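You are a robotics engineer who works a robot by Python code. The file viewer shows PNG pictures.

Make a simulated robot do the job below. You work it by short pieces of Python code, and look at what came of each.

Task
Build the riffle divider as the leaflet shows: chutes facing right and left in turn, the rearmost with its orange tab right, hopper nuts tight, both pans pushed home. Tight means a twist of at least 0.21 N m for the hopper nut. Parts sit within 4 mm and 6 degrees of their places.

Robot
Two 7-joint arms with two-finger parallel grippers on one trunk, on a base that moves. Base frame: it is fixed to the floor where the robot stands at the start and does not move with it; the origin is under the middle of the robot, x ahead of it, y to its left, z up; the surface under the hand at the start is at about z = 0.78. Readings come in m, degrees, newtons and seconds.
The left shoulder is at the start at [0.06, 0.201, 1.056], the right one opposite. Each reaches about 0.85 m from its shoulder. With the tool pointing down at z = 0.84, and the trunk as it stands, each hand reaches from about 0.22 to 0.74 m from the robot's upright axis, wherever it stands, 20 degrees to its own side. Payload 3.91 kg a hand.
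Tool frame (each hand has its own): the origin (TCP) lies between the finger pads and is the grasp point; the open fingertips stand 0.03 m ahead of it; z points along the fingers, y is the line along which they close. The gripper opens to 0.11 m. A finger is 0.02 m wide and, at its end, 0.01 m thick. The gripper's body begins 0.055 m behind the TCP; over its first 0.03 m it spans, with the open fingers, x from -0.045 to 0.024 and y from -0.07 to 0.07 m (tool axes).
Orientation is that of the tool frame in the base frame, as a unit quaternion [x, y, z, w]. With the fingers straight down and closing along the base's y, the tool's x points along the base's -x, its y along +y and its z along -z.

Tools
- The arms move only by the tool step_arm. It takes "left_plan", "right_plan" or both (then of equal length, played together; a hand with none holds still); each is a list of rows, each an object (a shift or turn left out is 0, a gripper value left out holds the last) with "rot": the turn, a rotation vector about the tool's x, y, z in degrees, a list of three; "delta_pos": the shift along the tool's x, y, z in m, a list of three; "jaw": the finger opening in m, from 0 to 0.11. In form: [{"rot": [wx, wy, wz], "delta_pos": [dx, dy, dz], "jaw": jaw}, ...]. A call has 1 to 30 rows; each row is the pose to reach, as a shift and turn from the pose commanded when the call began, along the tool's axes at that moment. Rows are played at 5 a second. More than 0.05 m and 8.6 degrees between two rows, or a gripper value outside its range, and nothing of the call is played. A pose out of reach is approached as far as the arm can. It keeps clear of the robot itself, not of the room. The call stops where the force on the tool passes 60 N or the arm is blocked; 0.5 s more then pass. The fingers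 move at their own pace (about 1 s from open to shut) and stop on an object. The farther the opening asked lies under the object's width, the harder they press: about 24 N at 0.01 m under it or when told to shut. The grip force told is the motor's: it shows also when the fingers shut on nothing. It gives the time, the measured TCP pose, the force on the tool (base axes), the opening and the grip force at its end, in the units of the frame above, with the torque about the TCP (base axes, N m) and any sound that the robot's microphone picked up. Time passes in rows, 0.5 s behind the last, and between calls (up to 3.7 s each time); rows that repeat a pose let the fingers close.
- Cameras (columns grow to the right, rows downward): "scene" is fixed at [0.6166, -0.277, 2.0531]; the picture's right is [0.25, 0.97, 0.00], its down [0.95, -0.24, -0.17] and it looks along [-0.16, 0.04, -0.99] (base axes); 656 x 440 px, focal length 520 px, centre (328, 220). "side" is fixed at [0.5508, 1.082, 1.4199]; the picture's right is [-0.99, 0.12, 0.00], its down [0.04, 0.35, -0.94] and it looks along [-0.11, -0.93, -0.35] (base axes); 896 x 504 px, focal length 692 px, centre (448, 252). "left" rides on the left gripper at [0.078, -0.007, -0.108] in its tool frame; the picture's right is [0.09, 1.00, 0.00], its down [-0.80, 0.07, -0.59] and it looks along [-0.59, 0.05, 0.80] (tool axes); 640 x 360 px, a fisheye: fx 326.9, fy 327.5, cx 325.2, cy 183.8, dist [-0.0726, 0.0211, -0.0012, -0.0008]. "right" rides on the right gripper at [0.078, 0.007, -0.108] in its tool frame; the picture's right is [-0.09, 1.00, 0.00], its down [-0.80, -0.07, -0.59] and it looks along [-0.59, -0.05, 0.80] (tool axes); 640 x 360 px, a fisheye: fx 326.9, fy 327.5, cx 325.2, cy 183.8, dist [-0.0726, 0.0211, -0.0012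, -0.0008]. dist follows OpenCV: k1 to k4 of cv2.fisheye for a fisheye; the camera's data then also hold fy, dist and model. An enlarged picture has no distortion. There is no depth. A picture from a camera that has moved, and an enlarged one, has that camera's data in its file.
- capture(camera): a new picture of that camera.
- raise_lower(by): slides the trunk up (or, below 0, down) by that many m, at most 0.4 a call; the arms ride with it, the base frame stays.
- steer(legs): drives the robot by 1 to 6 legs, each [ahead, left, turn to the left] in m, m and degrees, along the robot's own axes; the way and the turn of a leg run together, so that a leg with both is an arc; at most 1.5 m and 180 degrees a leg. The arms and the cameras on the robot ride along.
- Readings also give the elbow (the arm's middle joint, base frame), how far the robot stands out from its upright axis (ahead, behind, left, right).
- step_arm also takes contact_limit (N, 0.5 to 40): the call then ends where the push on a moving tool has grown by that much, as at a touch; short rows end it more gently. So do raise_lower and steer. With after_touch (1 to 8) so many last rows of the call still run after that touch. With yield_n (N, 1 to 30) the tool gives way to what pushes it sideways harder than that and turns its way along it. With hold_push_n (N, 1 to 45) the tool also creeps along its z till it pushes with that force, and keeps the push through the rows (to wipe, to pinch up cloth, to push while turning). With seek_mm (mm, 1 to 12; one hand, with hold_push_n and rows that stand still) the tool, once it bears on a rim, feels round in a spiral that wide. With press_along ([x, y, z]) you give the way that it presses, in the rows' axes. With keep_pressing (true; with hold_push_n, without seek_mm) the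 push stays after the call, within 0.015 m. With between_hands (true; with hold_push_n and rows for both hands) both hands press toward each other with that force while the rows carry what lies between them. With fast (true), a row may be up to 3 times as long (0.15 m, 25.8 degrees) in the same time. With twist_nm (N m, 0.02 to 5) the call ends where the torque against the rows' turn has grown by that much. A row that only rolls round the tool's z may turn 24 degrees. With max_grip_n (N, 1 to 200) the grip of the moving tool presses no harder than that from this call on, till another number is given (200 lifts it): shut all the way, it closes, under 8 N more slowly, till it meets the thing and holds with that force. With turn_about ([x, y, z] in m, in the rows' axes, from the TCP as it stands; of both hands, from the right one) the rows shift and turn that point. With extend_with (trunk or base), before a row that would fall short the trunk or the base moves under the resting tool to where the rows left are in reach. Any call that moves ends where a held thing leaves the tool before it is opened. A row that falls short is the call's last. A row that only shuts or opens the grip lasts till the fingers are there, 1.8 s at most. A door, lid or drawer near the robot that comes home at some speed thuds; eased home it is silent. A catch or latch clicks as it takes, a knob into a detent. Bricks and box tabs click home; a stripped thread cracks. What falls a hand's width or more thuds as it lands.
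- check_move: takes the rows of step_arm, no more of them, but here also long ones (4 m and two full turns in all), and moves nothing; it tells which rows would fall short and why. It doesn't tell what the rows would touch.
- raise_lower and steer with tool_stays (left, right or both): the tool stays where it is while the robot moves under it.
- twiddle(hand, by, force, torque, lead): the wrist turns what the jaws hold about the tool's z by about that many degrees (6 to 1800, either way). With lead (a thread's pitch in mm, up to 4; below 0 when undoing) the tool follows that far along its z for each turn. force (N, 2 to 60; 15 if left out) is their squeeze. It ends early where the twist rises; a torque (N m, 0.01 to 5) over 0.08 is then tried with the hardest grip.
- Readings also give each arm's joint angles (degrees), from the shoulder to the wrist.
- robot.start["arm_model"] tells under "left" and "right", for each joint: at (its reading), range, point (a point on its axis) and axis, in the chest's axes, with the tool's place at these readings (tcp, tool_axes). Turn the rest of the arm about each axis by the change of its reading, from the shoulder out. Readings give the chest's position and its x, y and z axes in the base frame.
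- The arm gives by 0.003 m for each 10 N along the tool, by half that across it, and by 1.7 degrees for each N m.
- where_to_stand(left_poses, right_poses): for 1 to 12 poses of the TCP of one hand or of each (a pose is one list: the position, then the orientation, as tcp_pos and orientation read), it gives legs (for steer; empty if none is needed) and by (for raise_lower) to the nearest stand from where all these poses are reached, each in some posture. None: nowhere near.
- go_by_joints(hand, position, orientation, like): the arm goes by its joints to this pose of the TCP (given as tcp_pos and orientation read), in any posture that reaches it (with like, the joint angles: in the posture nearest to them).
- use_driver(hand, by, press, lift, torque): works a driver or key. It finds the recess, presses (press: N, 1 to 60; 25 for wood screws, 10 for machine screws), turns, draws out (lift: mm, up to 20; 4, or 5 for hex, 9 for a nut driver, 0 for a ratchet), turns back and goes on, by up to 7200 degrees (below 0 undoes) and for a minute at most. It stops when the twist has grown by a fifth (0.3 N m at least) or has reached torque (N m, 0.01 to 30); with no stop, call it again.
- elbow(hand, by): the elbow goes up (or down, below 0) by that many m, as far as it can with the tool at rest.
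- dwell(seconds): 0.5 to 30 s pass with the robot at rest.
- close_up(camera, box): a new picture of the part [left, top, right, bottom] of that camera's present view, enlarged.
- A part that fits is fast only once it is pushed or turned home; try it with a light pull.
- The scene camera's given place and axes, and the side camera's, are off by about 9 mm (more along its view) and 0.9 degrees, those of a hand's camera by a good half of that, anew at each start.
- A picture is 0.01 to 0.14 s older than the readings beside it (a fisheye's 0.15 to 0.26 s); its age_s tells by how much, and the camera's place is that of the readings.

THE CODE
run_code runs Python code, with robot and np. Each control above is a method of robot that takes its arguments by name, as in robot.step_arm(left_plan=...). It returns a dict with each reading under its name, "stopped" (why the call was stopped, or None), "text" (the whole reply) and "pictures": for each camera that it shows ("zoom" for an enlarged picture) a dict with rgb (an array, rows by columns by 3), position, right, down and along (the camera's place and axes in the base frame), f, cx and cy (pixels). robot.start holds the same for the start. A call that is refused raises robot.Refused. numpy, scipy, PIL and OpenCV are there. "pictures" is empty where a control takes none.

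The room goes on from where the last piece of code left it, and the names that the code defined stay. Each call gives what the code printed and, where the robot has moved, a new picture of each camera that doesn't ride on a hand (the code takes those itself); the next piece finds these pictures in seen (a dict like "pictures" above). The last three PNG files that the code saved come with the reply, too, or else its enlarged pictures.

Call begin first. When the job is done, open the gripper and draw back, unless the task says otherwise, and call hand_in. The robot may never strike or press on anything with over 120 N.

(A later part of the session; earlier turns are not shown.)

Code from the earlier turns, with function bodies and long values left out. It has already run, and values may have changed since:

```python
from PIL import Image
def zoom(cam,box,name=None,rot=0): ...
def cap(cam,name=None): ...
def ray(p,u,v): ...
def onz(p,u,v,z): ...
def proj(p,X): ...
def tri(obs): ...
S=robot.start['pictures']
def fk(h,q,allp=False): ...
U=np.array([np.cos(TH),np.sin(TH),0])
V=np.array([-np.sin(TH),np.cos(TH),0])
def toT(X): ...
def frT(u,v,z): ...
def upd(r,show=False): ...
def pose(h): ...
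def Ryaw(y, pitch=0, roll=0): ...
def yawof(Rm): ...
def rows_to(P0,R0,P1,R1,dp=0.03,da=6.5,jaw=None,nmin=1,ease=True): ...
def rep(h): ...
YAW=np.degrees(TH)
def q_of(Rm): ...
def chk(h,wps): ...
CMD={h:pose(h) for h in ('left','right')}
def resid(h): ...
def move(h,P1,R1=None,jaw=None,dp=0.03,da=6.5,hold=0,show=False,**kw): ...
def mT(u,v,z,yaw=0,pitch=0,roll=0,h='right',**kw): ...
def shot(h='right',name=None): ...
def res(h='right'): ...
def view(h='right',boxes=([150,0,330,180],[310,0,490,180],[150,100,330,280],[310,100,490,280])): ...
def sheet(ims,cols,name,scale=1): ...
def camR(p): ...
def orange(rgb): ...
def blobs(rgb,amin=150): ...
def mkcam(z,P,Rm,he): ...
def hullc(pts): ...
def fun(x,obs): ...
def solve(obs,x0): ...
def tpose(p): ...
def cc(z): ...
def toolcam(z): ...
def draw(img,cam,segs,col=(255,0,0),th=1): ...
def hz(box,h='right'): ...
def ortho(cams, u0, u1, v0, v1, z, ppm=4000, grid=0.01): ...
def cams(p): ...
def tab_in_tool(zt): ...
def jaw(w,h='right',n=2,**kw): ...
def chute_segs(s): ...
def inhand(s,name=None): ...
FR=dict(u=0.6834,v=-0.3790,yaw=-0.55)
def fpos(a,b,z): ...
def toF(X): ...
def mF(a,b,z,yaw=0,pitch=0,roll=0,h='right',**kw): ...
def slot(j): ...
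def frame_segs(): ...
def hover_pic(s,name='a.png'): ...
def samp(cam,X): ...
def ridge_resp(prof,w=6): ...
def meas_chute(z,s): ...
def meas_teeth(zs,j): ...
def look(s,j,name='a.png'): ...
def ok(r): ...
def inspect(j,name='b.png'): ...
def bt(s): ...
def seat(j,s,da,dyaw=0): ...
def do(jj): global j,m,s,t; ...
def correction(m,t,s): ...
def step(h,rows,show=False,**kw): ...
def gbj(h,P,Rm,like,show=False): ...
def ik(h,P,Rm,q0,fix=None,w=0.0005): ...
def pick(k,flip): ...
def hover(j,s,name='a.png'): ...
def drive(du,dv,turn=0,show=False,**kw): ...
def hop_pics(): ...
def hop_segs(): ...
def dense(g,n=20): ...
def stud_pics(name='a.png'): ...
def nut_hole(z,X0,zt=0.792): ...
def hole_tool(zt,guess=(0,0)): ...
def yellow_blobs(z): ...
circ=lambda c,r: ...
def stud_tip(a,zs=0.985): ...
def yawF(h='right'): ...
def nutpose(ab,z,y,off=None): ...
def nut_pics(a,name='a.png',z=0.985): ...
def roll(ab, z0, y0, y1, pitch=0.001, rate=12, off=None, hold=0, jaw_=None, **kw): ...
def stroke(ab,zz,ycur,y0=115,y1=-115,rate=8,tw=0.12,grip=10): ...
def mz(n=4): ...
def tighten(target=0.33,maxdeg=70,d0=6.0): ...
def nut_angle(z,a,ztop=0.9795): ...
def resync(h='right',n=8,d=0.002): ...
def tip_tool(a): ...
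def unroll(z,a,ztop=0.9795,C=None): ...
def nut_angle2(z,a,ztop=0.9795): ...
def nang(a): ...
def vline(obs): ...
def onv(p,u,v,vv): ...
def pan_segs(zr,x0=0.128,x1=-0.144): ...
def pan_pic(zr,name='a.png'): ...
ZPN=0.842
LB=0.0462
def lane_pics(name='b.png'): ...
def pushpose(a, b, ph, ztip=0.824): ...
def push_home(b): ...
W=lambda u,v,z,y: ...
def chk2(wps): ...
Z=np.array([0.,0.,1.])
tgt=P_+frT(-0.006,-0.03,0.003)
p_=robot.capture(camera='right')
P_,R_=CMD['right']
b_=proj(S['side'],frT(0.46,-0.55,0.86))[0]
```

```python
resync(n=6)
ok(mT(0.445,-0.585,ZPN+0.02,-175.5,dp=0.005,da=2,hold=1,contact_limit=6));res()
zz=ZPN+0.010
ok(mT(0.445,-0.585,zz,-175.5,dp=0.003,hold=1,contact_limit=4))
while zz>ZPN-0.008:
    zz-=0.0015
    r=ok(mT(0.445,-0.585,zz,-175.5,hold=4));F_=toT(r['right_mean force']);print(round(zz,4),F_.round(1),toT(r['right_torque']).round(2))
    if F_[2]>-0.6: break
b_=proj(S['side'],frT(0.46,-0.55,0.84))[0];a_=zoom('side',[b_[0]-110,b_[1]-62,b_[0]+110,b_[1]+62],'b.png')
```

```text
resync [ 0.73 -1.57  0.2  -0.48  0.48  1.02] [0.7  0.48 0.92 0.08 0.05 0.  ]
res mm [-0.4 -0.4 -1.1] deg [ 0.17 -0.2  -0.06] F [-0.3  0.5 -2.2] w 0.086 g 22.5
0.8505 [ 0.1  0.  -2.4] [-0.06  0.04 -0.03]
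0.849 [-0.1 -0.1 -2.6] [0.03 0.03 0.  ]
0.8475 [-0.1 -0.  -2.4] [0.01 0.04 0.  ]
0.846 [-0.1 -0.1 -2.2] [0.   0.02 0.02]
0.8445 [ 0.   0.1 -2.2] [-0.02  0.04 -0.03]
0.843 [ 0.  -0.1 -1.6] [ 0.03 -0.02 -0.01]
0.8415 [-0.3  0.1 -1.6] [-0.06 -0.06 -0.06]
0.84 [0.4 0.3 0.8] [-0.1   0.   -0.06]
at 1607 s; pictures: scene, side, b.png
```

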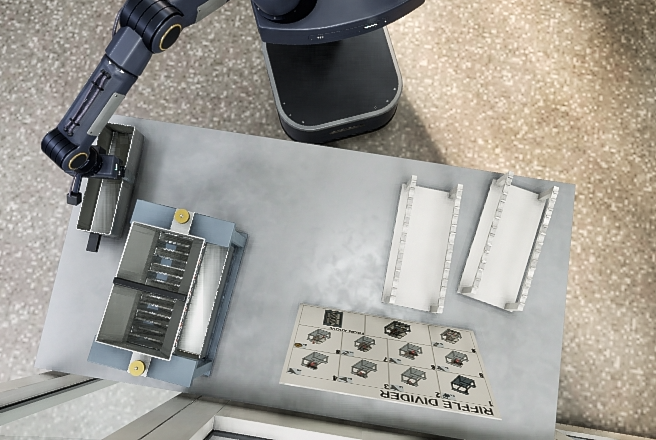

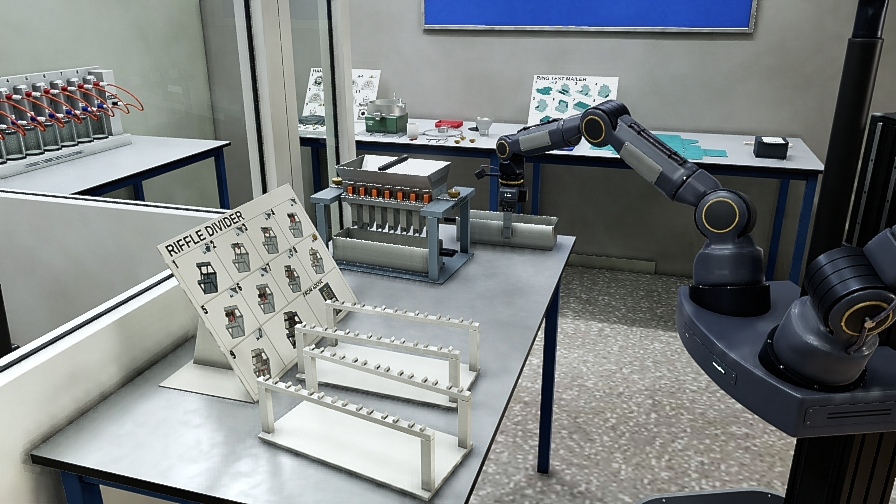

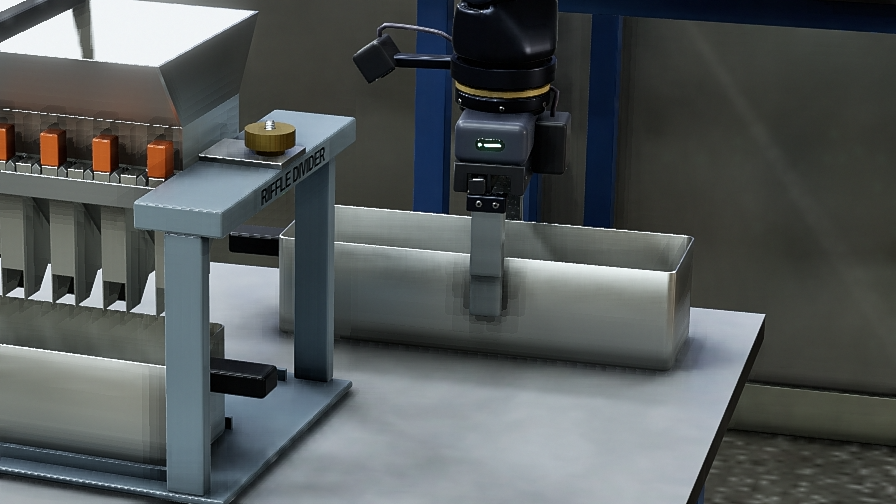

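```python
def frT(u,v,z):
    t=np.radians(-23.2);return np.array([u*np.cos(t)-v*np.sin(t),u*np.sin(t)+v*np.cos(t),z*1.0]) if np.ndim(u)==0 and np.ndim(v)==0 and np.ndim(z)==0 else u*U+v*V+z*np.array([0,0,1.])
print(YAW,frT(1,0,0),U)
jaw(0.102,n=4);res()
ok(mT(0.445,-0.585,0.895,-175.5,dp=0.008,hold=1,contact_limit=4))
ok(mT(0.445,-0.585,0.895,-181.5,hold=2));res()
pan_pic(0.895-0.848,'a.png')
print(FR)
```

```text
-23.2 [ 0.9191 -0.3939  0.    ] [ 0.9191 -0.3939  0.    ]
res mm [-1.1  0.2 -0.1] deg [ 0.08 -0.33 -0.17] F [0.4 0.2 0.3] w 0.1016 g 0.1
res mm [-0.8 -0.1 -0.2] deg [-0.07 -0.25 -0.26] F [-0.4 -0.1  0.3] w 0.1016 g 0.0
{'u': 0.6834, 'v': -0.379, 'yaw': -0.55}
at 1612 s; pictures: scene, side, a.png
```

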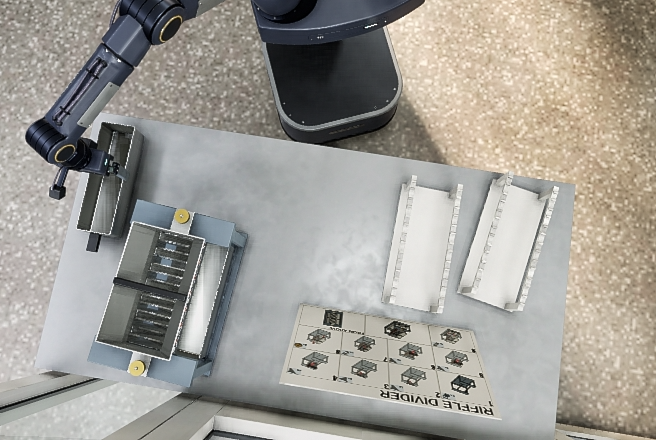

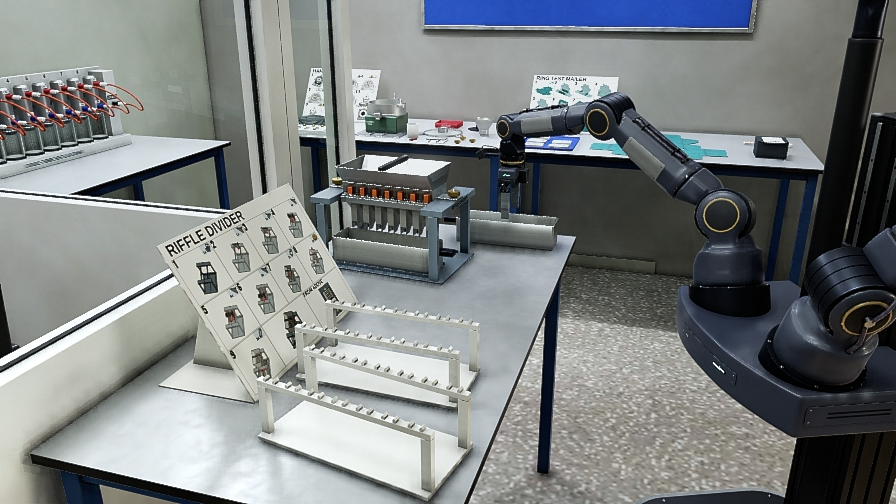

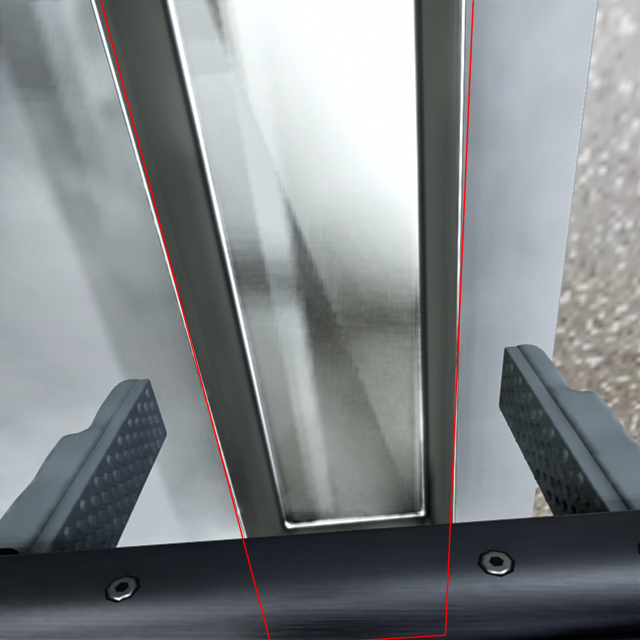

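```python
ok(mT(0.445,-0.585,1.03,-181.5,hold=2,contact_limit=6));res()
p_=view(boxes=([200,0,440,140],[200,100,440,240]))
im=ortho(cams(p_),0.28,0.66,-0.66,-0.44,0.848,2600,0.02);Image.fromarray(im).save('a.png')
```

```text
res mm [-2.5 -1.4  0.5] deg [-0.07 -0.25 -0.12] F [-0.2 -0.4  0.2] w 0.1016 g 0.1
at 1618 s; pictures: scene, side, a.png
```

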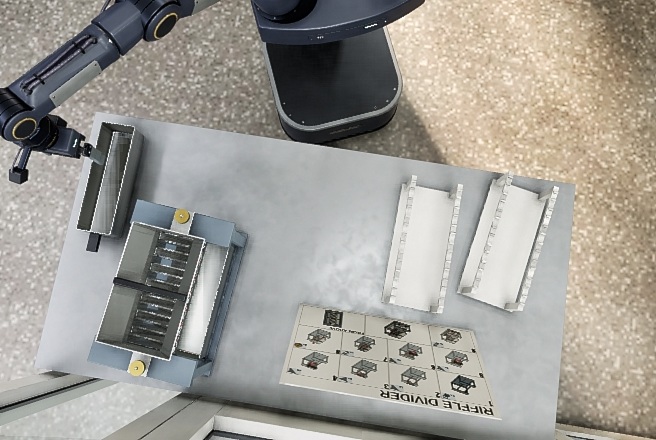

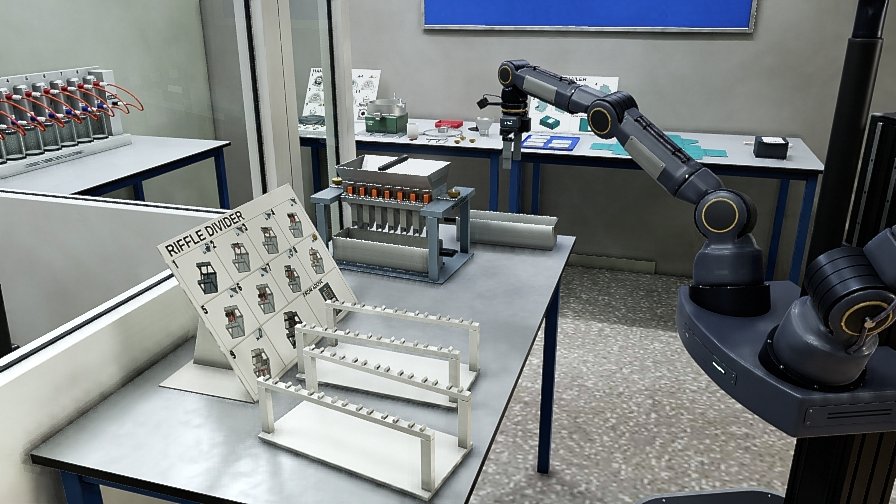

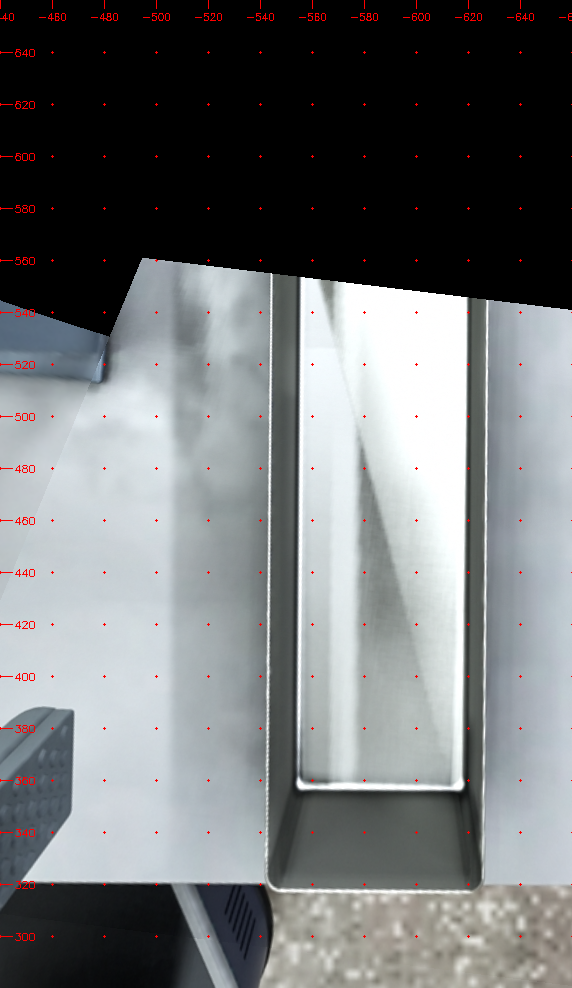

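```python
PAN2=(0.4625,-0.5852,-0.5)
ok(mT(0.34,-0.56,1.0,-150))
ok(mT(0.33,-0.48,0.98,-80))
ok(mT(0.38,-0.36,0.93,-3,jaw=0.11,hold=2));res()
resync(n=6)
ok(mT(0.42,-0.36,0.90,-3,hold=2,contact_limit=5));res()
pF=view(boxes=([180,40,340,200],[320,40,480,200],[180,130,340,270],[320,130,480,270]))
im=ortho(cams(pF),0.49,0.70,-0.49,-0.22,0.785,3600,0.01);Image.fromarray(im).save('a.png')
Image.fromarray(pF['rgb']).save('b.png')
```

```text
res mm [ 0.1  0.1 -0.5] deg [ 0.25 -0.07 -0.15] F [-0.7  0.9  0.3] w 0.1098 g 0.0
resync [-0.23 -0.22  0.18  0.23 -0.09 -0.15] [0.6  0.98 0.48 0.03 0.05 0.  ]
res mm [-0.1 -1.4 -1.3] deg [ 0.25 -0.07 -0.15] F [ 0.8 -0.5  0. ] w 0.1098 g 0.0
at 1633 s; pictures: scene, side, a.png, b.png
```

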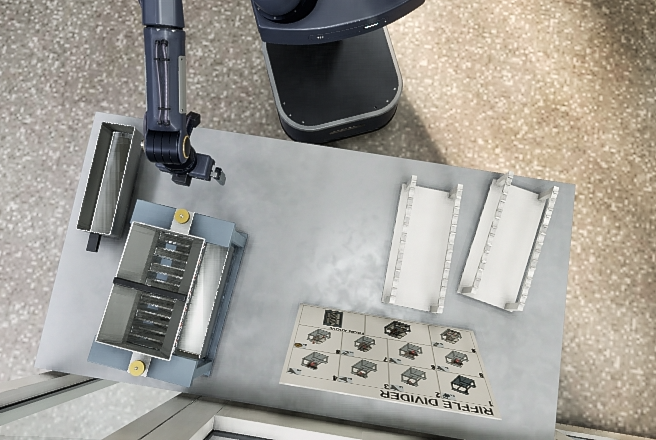

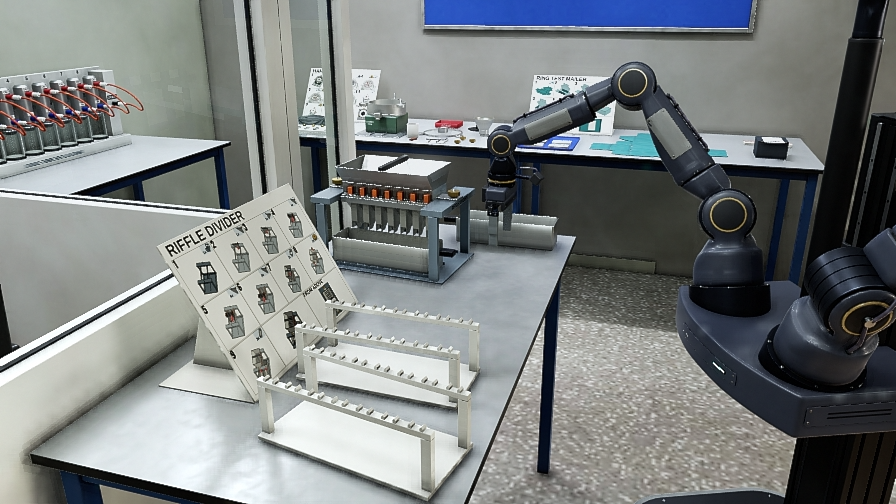

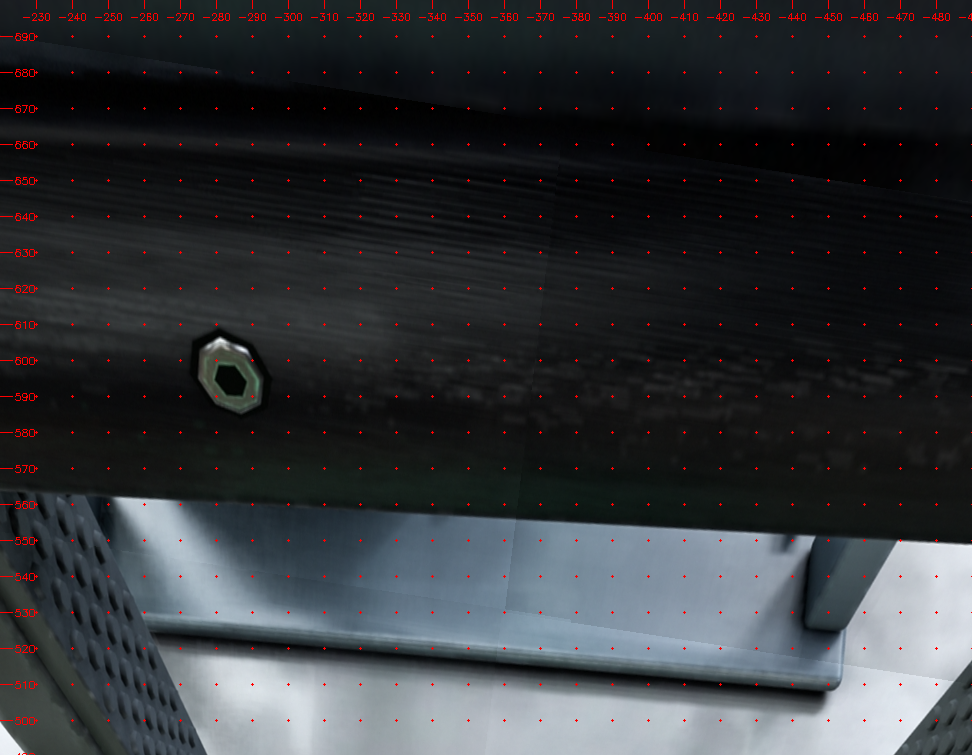

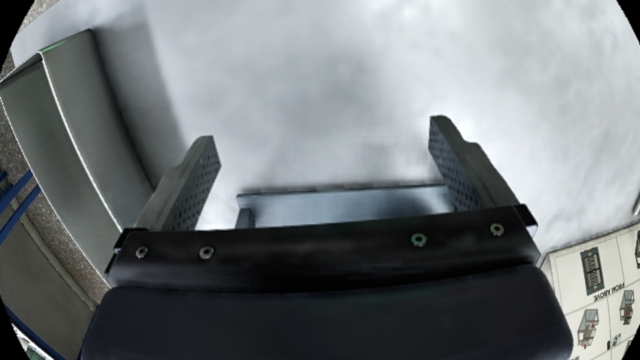

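```python
ok(mT(0.43,-0.365,0.885,-5,-32,hold=2,contact_limit=5));res();rep('right')
pF=view(boxes=([200,60,340,200],[310,60,450,200],[200,130,340,250],[310,130,450,250]))
im=ortho(cams(pF),0.49,0.85,-0.50,-0.22,0.785,3000,0.02);Image.fromarray(im).save('a.png')
z_=hz([180,50,470,250]);Image.fromarray(z_['rgb'][::-1,::-1].copy()).save('b.png')
```

```text
res mm [ 0.  -0.1  0.3] deg [ 0.07 -0.04  0.29] F [-0.3 -0.6  0.1] w 0.1098 g 0.0
right T [ 0.43   -0.3651  0.8853] yaw -27.91 z [ 0.5287 -0.0425 -0.8477] F [-0.3 -0.6  0.1] M [-0.01  0.02  0.01] w 0.1098 g 0.0 q [15.8, 22.0, -13.9, 102.5, -35.4, 16.8, 26.4] chest z 0.9877
at 1635 s; pictures: scene, side, a.png, b.png
```

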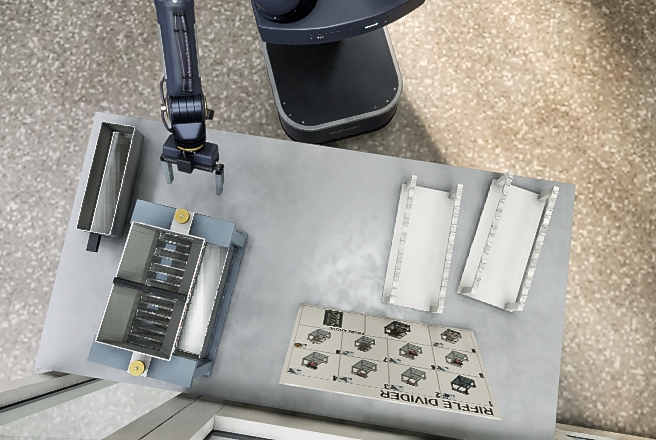

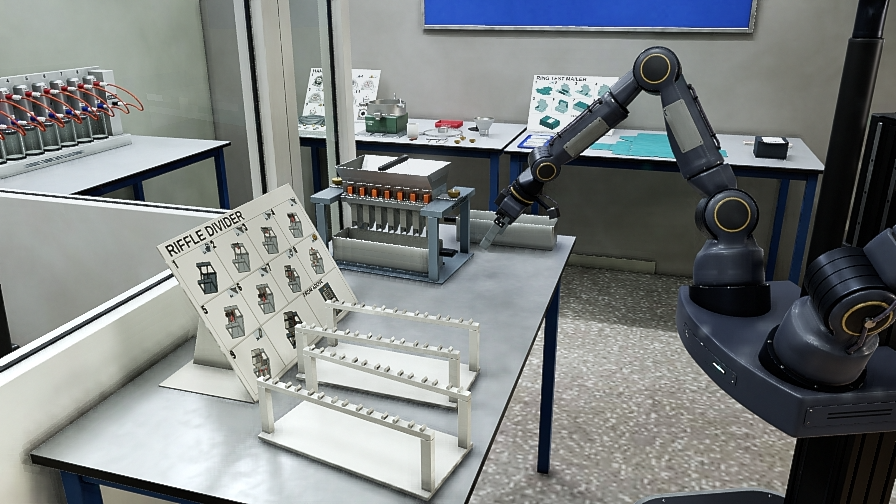

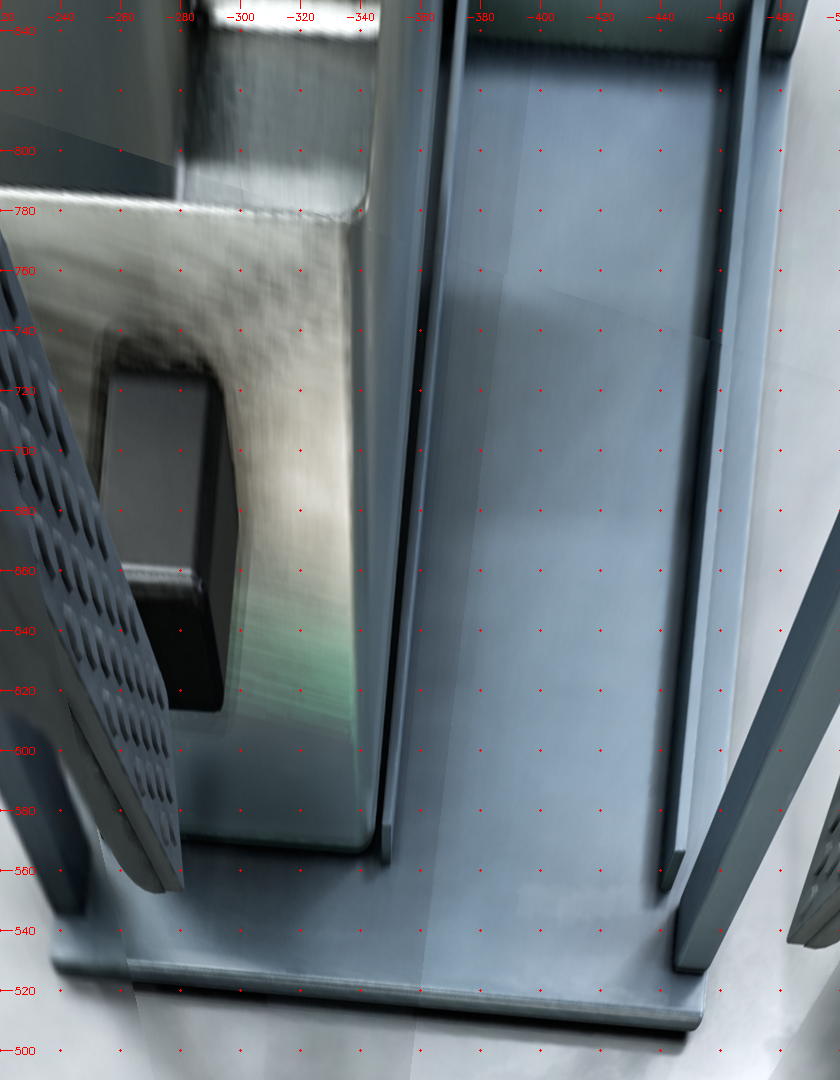

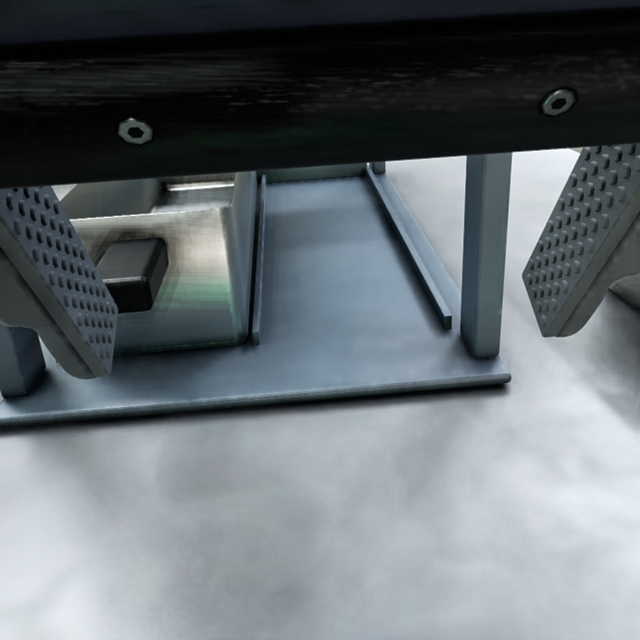

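```python
FR_OLD=dict(FR)
FR.update(u=0.6945,v=-0.3598,yaw=-4.87)
def lane_segs():
    sg=[]
    for b0 in (0,-0.0924,0.0924):
        for db in (-0.0015,0.0015):
            sg.append(dense([fpos(-0.133,b0+db,0.785),fpos(0.1375,b0+db,0.785)]))
    sg.append(dense([fpos(-0.133,-0.1,0.785),fpos(-0.133,0.1,0.785)]))
    sg.append(dense([fpos(0.1375,-0.1,0.785),fpos(0.1375,0.1,0.785)]))
    sg.append(dense([fpos(-0.174,-0.109,0.785),fpos(-0.174,0.109,0.785)]))
    return sg
ims=[]
for bx in ([215,150,335,250],[300,140,420,240]):
    z_=hz(bx);im=draw(z_['rgb'].copy(),cc(z_),lane_segs());ims.append(im[::-1,::-1].copy())
sheet(ims[::-1],2,'a.png')
b_=proj(S['side'],fpos(0,0.05,0.92))[0];a_=zoom('side',[b_[0]-90,b_[1]-60,b_[0]+90,b_[1]+60],'b.png')
b_=proj(S['scene'],fpos(0,0.0,0.92))[0];c_=zoom('scene',[b_[0]-100,b_[1]-100,b_[0]+100,b_[1]+100],'c.png')
```

```text
at 1635 s; pictures: a.png, b.png, c.png
```

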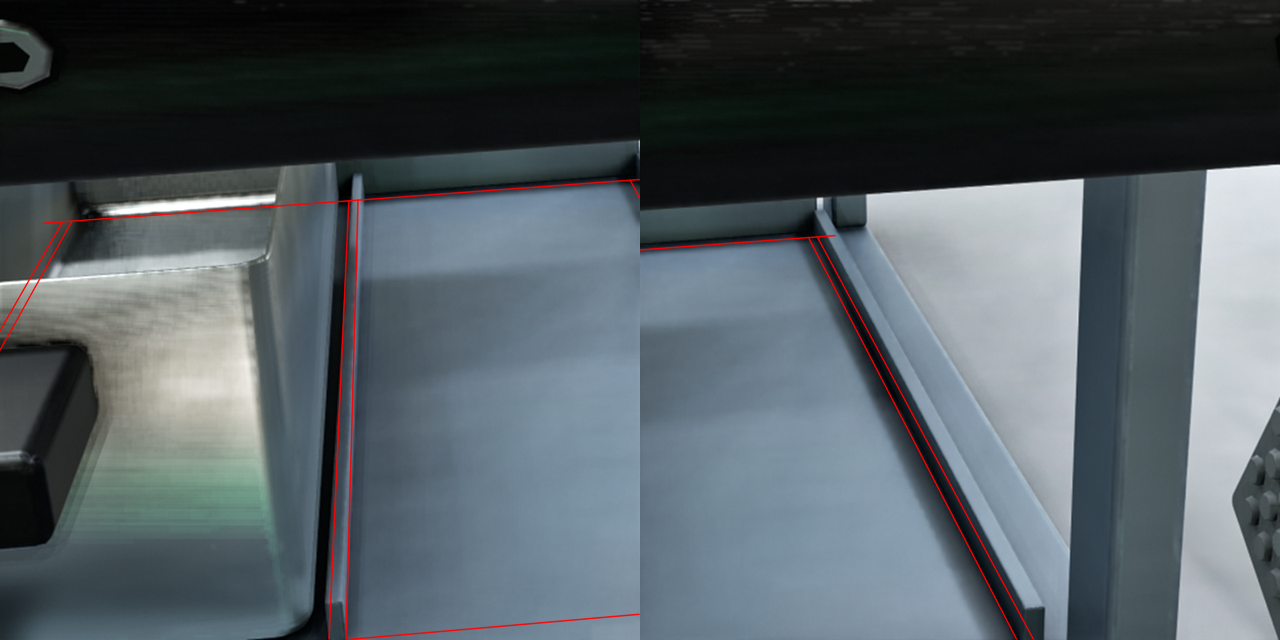

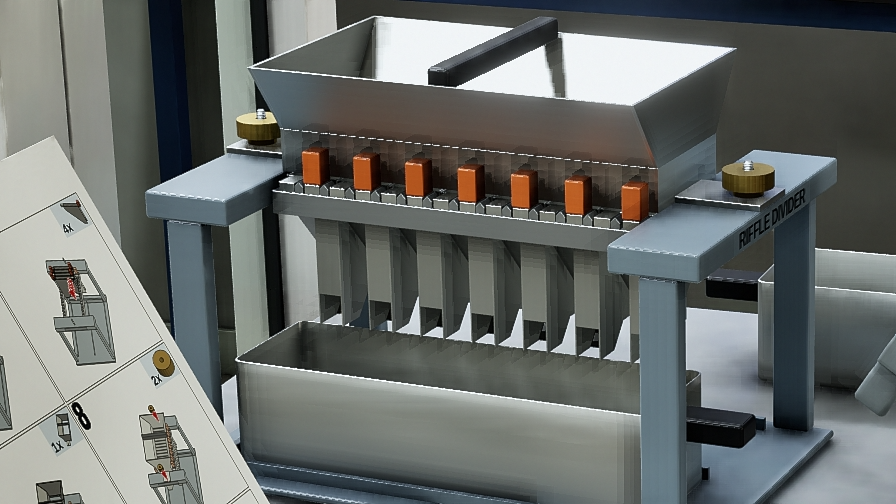

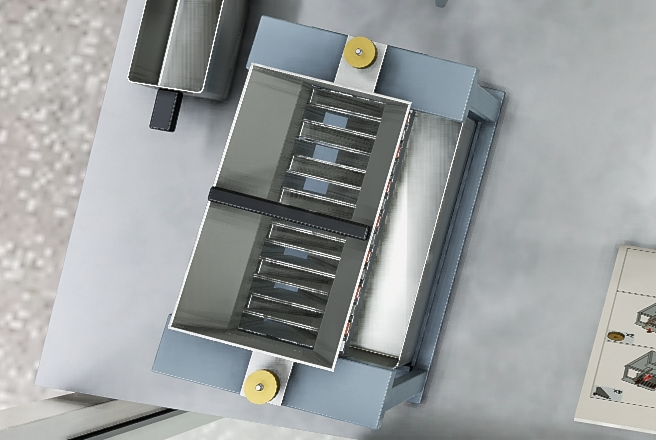

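```python
FR.update(u=0.6945,v=-0.3601,yaw=-5.0)
ok(mT(0.35,-0.38,0.95,-5,0,jaw=0.098))
ok(mT(0.33,-0.45,0.96,-60))
ok(mT(0.33,-0.53,0.96,-120))
ok(mT(0.34,-0.585,0.96,-180.5))
ok(mT(PAN2[0],PAN2[1],0.93,-180.5,contact_limit=6))
ok(mT(PAN2[0],PAN2[1],0.895,-180.5,hold=2,contact_limit=6))
rep('right');res()
im=pan_pic(0.895-0.848)
```

```text
right T [ 0.4628 -0.5864  0.896 ] yaw 156.35 z [-0.0004  0.002  -1.    ] F [ 0.2  0.1 -0.4] M [-0.03 -0.01 -0.01] w 0.0978 g 0.1 q [37.6, 49.7, -31.0, 34.4, 12.0, 83.2, 148.6] chest z 0.9873
res mm [ 0.3 -1.2  1. ] deg [0.11 0.02 0.05] F [ 0.2  0.1 -0.4] w 0.0978 g 0.1
at 1653 s; pictures: scene, side, a.png
```

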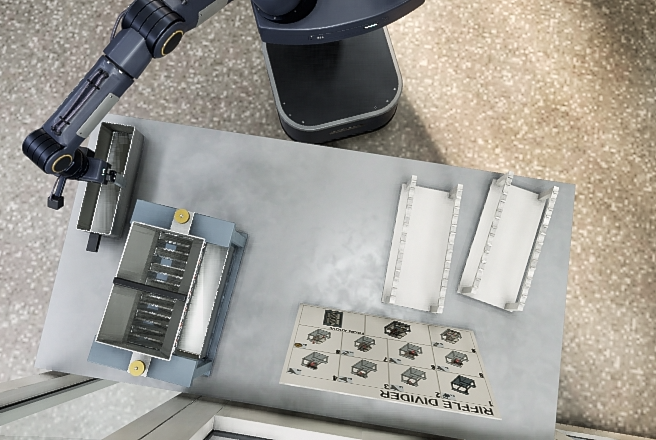

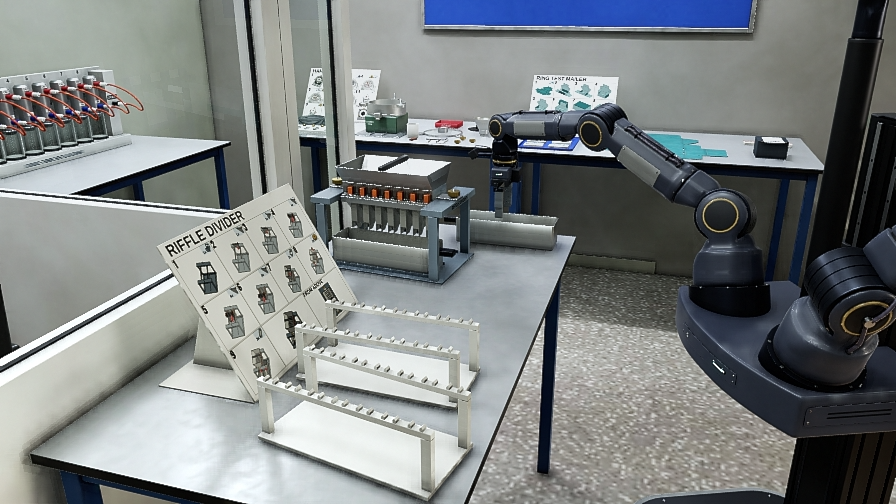

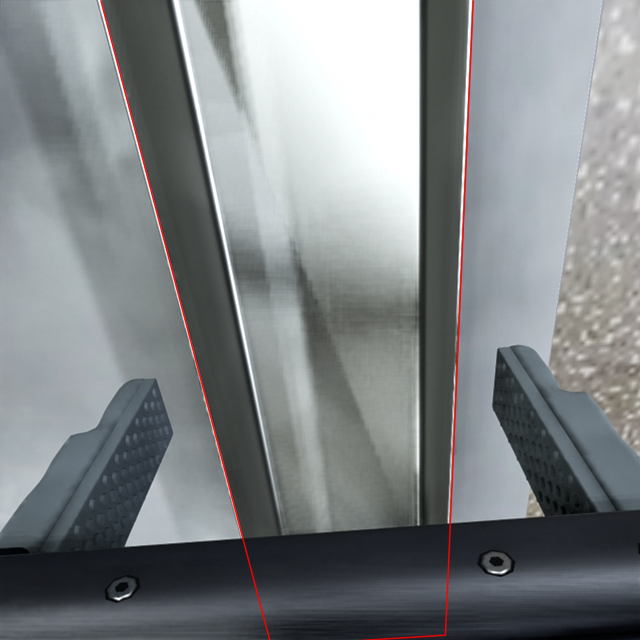

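```python
ok(mT(PAN2[0],PAN2[1],ZPN,-180.5,dp=0.005,hold=1,contact_limit=4));res()
r=jaw(0.0,n=4,max_grip_n=200);res()
r=ok(mT(PAN2[0],PAN2[1],ZPN+0.025,-180.5,dp=0.005,hold=4));res();print(toT(r['right_mean force']),toT(r['right_torque']))
assert 0.082<r['right_width']<0.0848
z_carry=ZPN+0.025
print('target',toT(frT(0.29,-0.583,z_carry)))
ok(mT(0.29,-0.583,z_carry,-180.5,dp=0.01,hold=1,contact_limit=6));res();rep('right')
pan_pic(-0.006,'a.png')
```

```text
res mm [-0.1 -1.5 -0.3] deg [ 0.09  0.13 -0.07] F [-0.3  0.9  0. ] w 0.0978 g 0.1
res mm [ 0.5 -1.3  1.5] deg [-0.07 -0.25  0.16] F [ 0.7 -1.  -0.1] w 0.0838 g 23.7
res mm [-1.   0.5  0.1] deg [-0.2  -0.16  0.16] F [ 1.5  1.3 -2.5] w 0.0838 g 23.7
[ 0.2574 -0.2705 -2.08  ] [ 0.0118 -0.0276  0.01  ]
target [ 0.29  -0.583  0.867]
res mm [ 0.6  1.6 -0.3] deg [-0.18 -0.27  0.16] F [-0.4  0.8 -2. ] w 0.0838 g 23.4
right T [ 0.2906 -0.5814  0.8667] yaw 156.46 z [ 0.0047 -0.0031 -1.    ] F [-0.4  0.8 -2. ] M [0.02 0.01 0.05] w 0.0838 g 23.4 q [32.3, 23.5, -34.6, 87.6, 5.0, 54.4, 138.8] chest z 0.9864
at 1668 s; pictures: scene, side, a.png
```

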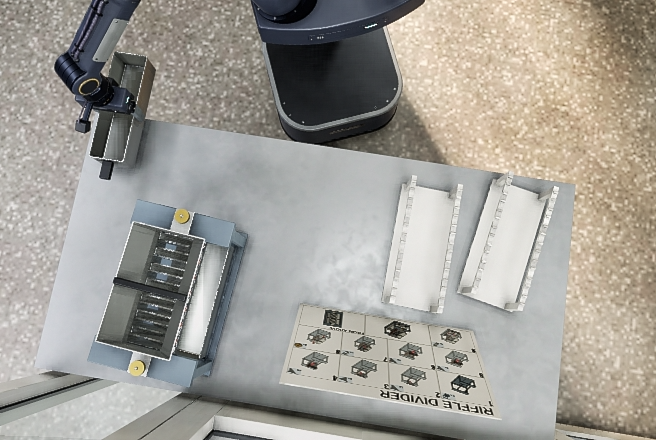

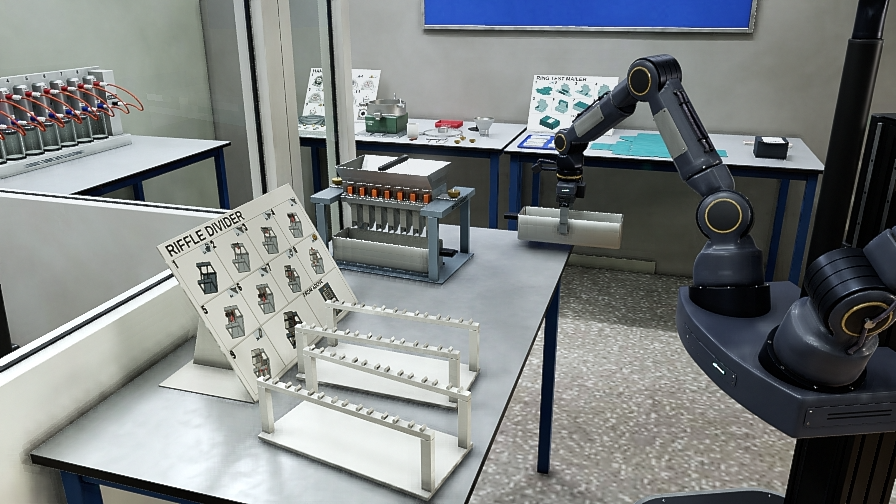

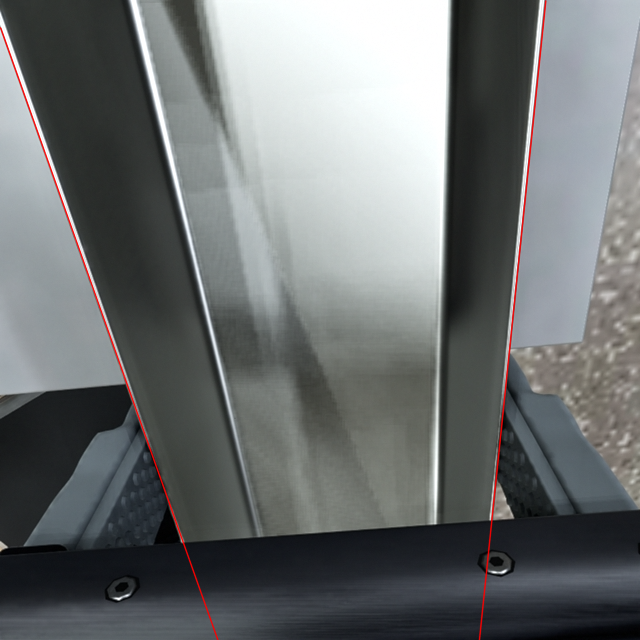

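```python
ok(mT(0.30,-0.52,z_carry,-135,dp=0.01,da=3,contact_limit=6))
ok(mT(0.305,-0.45,z_carry,-90,dp=0.01,da=3,hold=1,contact_limit=6));res();rep('right')
```

```text
res mm [ 0.1 -0.9 -0.9] deg [-0.19  0.13 -0.21] F [ 0.7 -0.  -2.1] w 0.0838 g 23.6
right T [ 0.3051 -0.4509  0.8661] yaw -113.41 z [-0.0022 -0.0033 -1.    ] F [ 0.7 -0.  -2.1] M [-0.01  0.02  0.04] w 0.0838 g 23.6 q [25.2, 17.9, -18.2, 100.1, -12.5, 50.0, 78.5] chest z 0.9864
at 1676 s; pictures: scene, side
```

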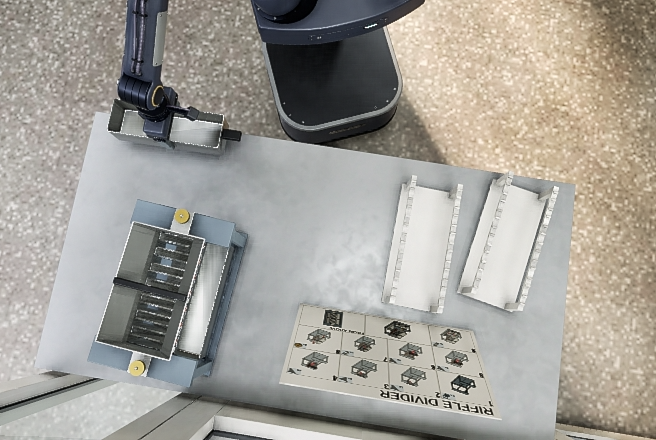

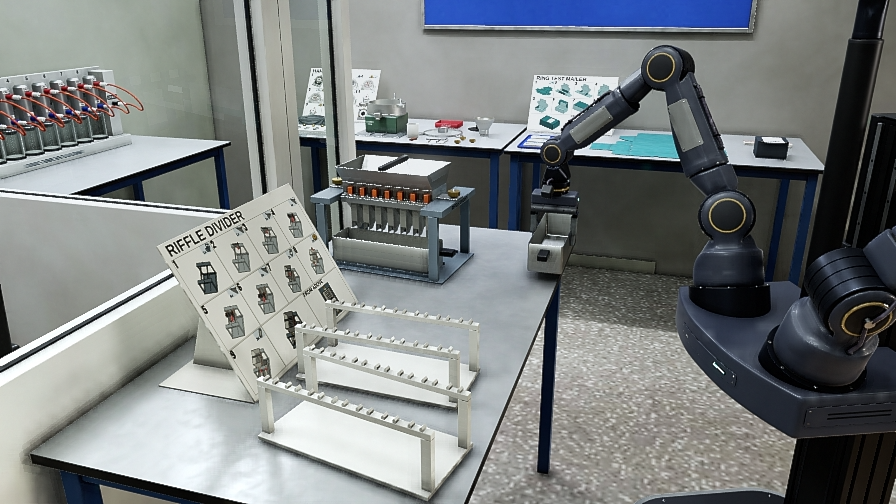

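```python
bR=-LB
print(toT(fpos(-0.338,bR,0.86)),toT(fpos(-0.38,bR,0.86)))
ok(mT(0.305,-0.41,z_carry,-45,dp=0.01,da=3,contact_limit=6))
ok(mF(-0.38,bR,z_carry,0,dp=0.01,da=3,contact_limit=6))
ok(mF(-0.338,bR,ZPN+0.02,0,dp=0.005,hold=2,contact_limit=5));res();rep('right')
pan_pic(-0.006,'a.png');lane_pics('b.png')
```

```text
[ 0.3538 -0.3767  0.86  ] [ 0.3119 -0.373   0.86  ]
res mm [ 0.6  0.1 -1.2] deg [-0.23 -0.04 -0.04] F [ 0.2  0.8 -3.2] w 0.0838 g 23.6
right T [ 0.3544 -0.3765  0.8608] yaw -28.24 z [ 0.0006 -0.0039 -1.    ] F [ 0.2  0.8 -3.2] M [ 0.02 -0.01  0.02] w 0.0838 g 23.6 q [28.7, 24.6, 0.0, 94.1, -22.2, 53.5, 11.6] chest z 0.987
at 1687 s; pictures: scene, side, a.png, b.png
```

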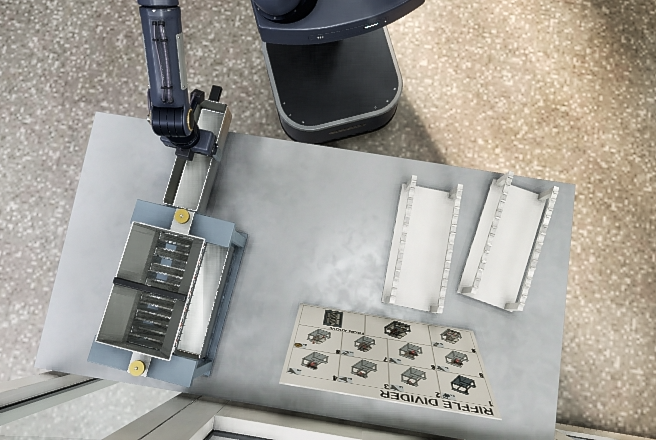

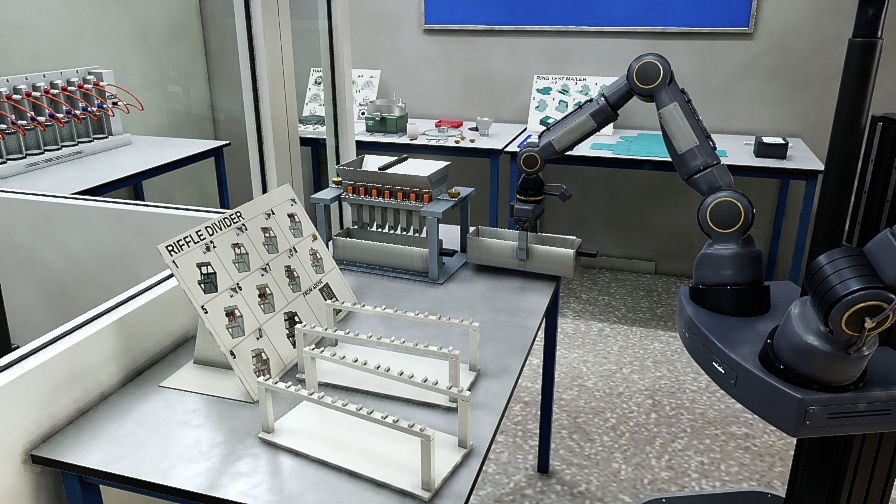

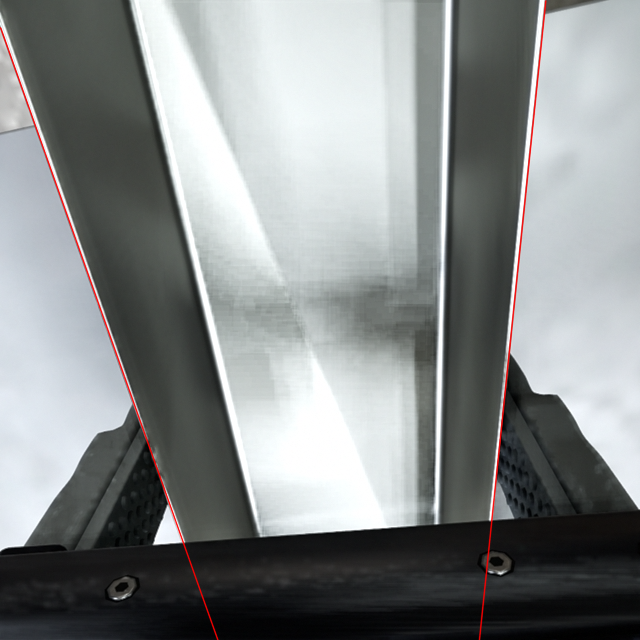

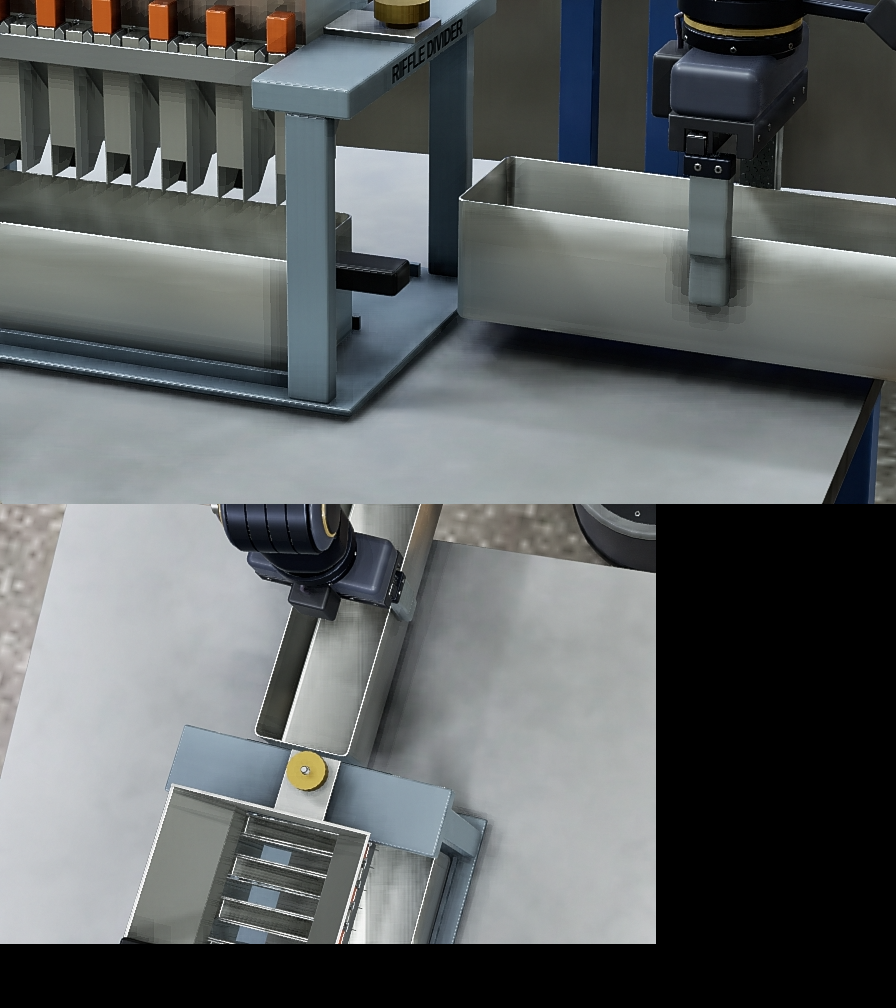

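```python
ok(mF(-0.338,bR,ZPN+0.0095,0,dp=0.003,hold=1,contact_limit=4));res()
ok(mF(-0.295,bR,ZPN+0.0095,0,dp=0.004,hold=1,contact_limit=4));res()
ok(mF(-0.285,bR,ZPN+0.008,0,dp=0.003,hold=1,contact_limit=4));res()
r=ok(mF(-0.265,bR,ZPN+0.008,0,dp=0.003,hold=3,contact_limit=4));res();print(toT(r['right_mean force']),toT(r['right_torque']))
r=ok(mF(-0.236,bR,ZPN+0.008,0,dp=0.004,hold=3,contact_limit=4));res();print(toT(r['right_mean force']),toT(r['right_torque']))
lane_pics('b.png')
```

```text
res mm [-0.3  0.  -0.3] deg [-0.23 -0.04 -0.04] F [ 0.1  0.4 -3.2] w 0.0838 g 24.1
res mm [-0.5  0.7 -0.7] deg [-0.23 -0.04 -0.04] F [ 1.2  0.1 -1.8] w 0.0838 g 24.3
res mm [ 0.4  1.3 -1. ] deg [-0.23 -0.04 -0.04] F [ 0.8 -0.3 -2.9] w 0.0838 g 24.0
res mm [-1.2  0.3 -0.4] deg [-0.23 -0.04 -0.04] F [ 0.6  0.5 -2.9] w 0.0838 g 23.8
[-0.1523  0.3046 -2.66  ] [ 0.0249 -0.0328 -0.01  ]
res mm [ 0.5  0.3 -0.6] deg [-0.21 -0.15 -0.04] F [ 0.3  0.6 -1.3] w 0.0838 g 23.9
[-0.1838 -0.0026 -2.2   ] [ 0.0039 -0.0092 -0.02  ]
at 1699 s; pictures: scene, side, b.png
```

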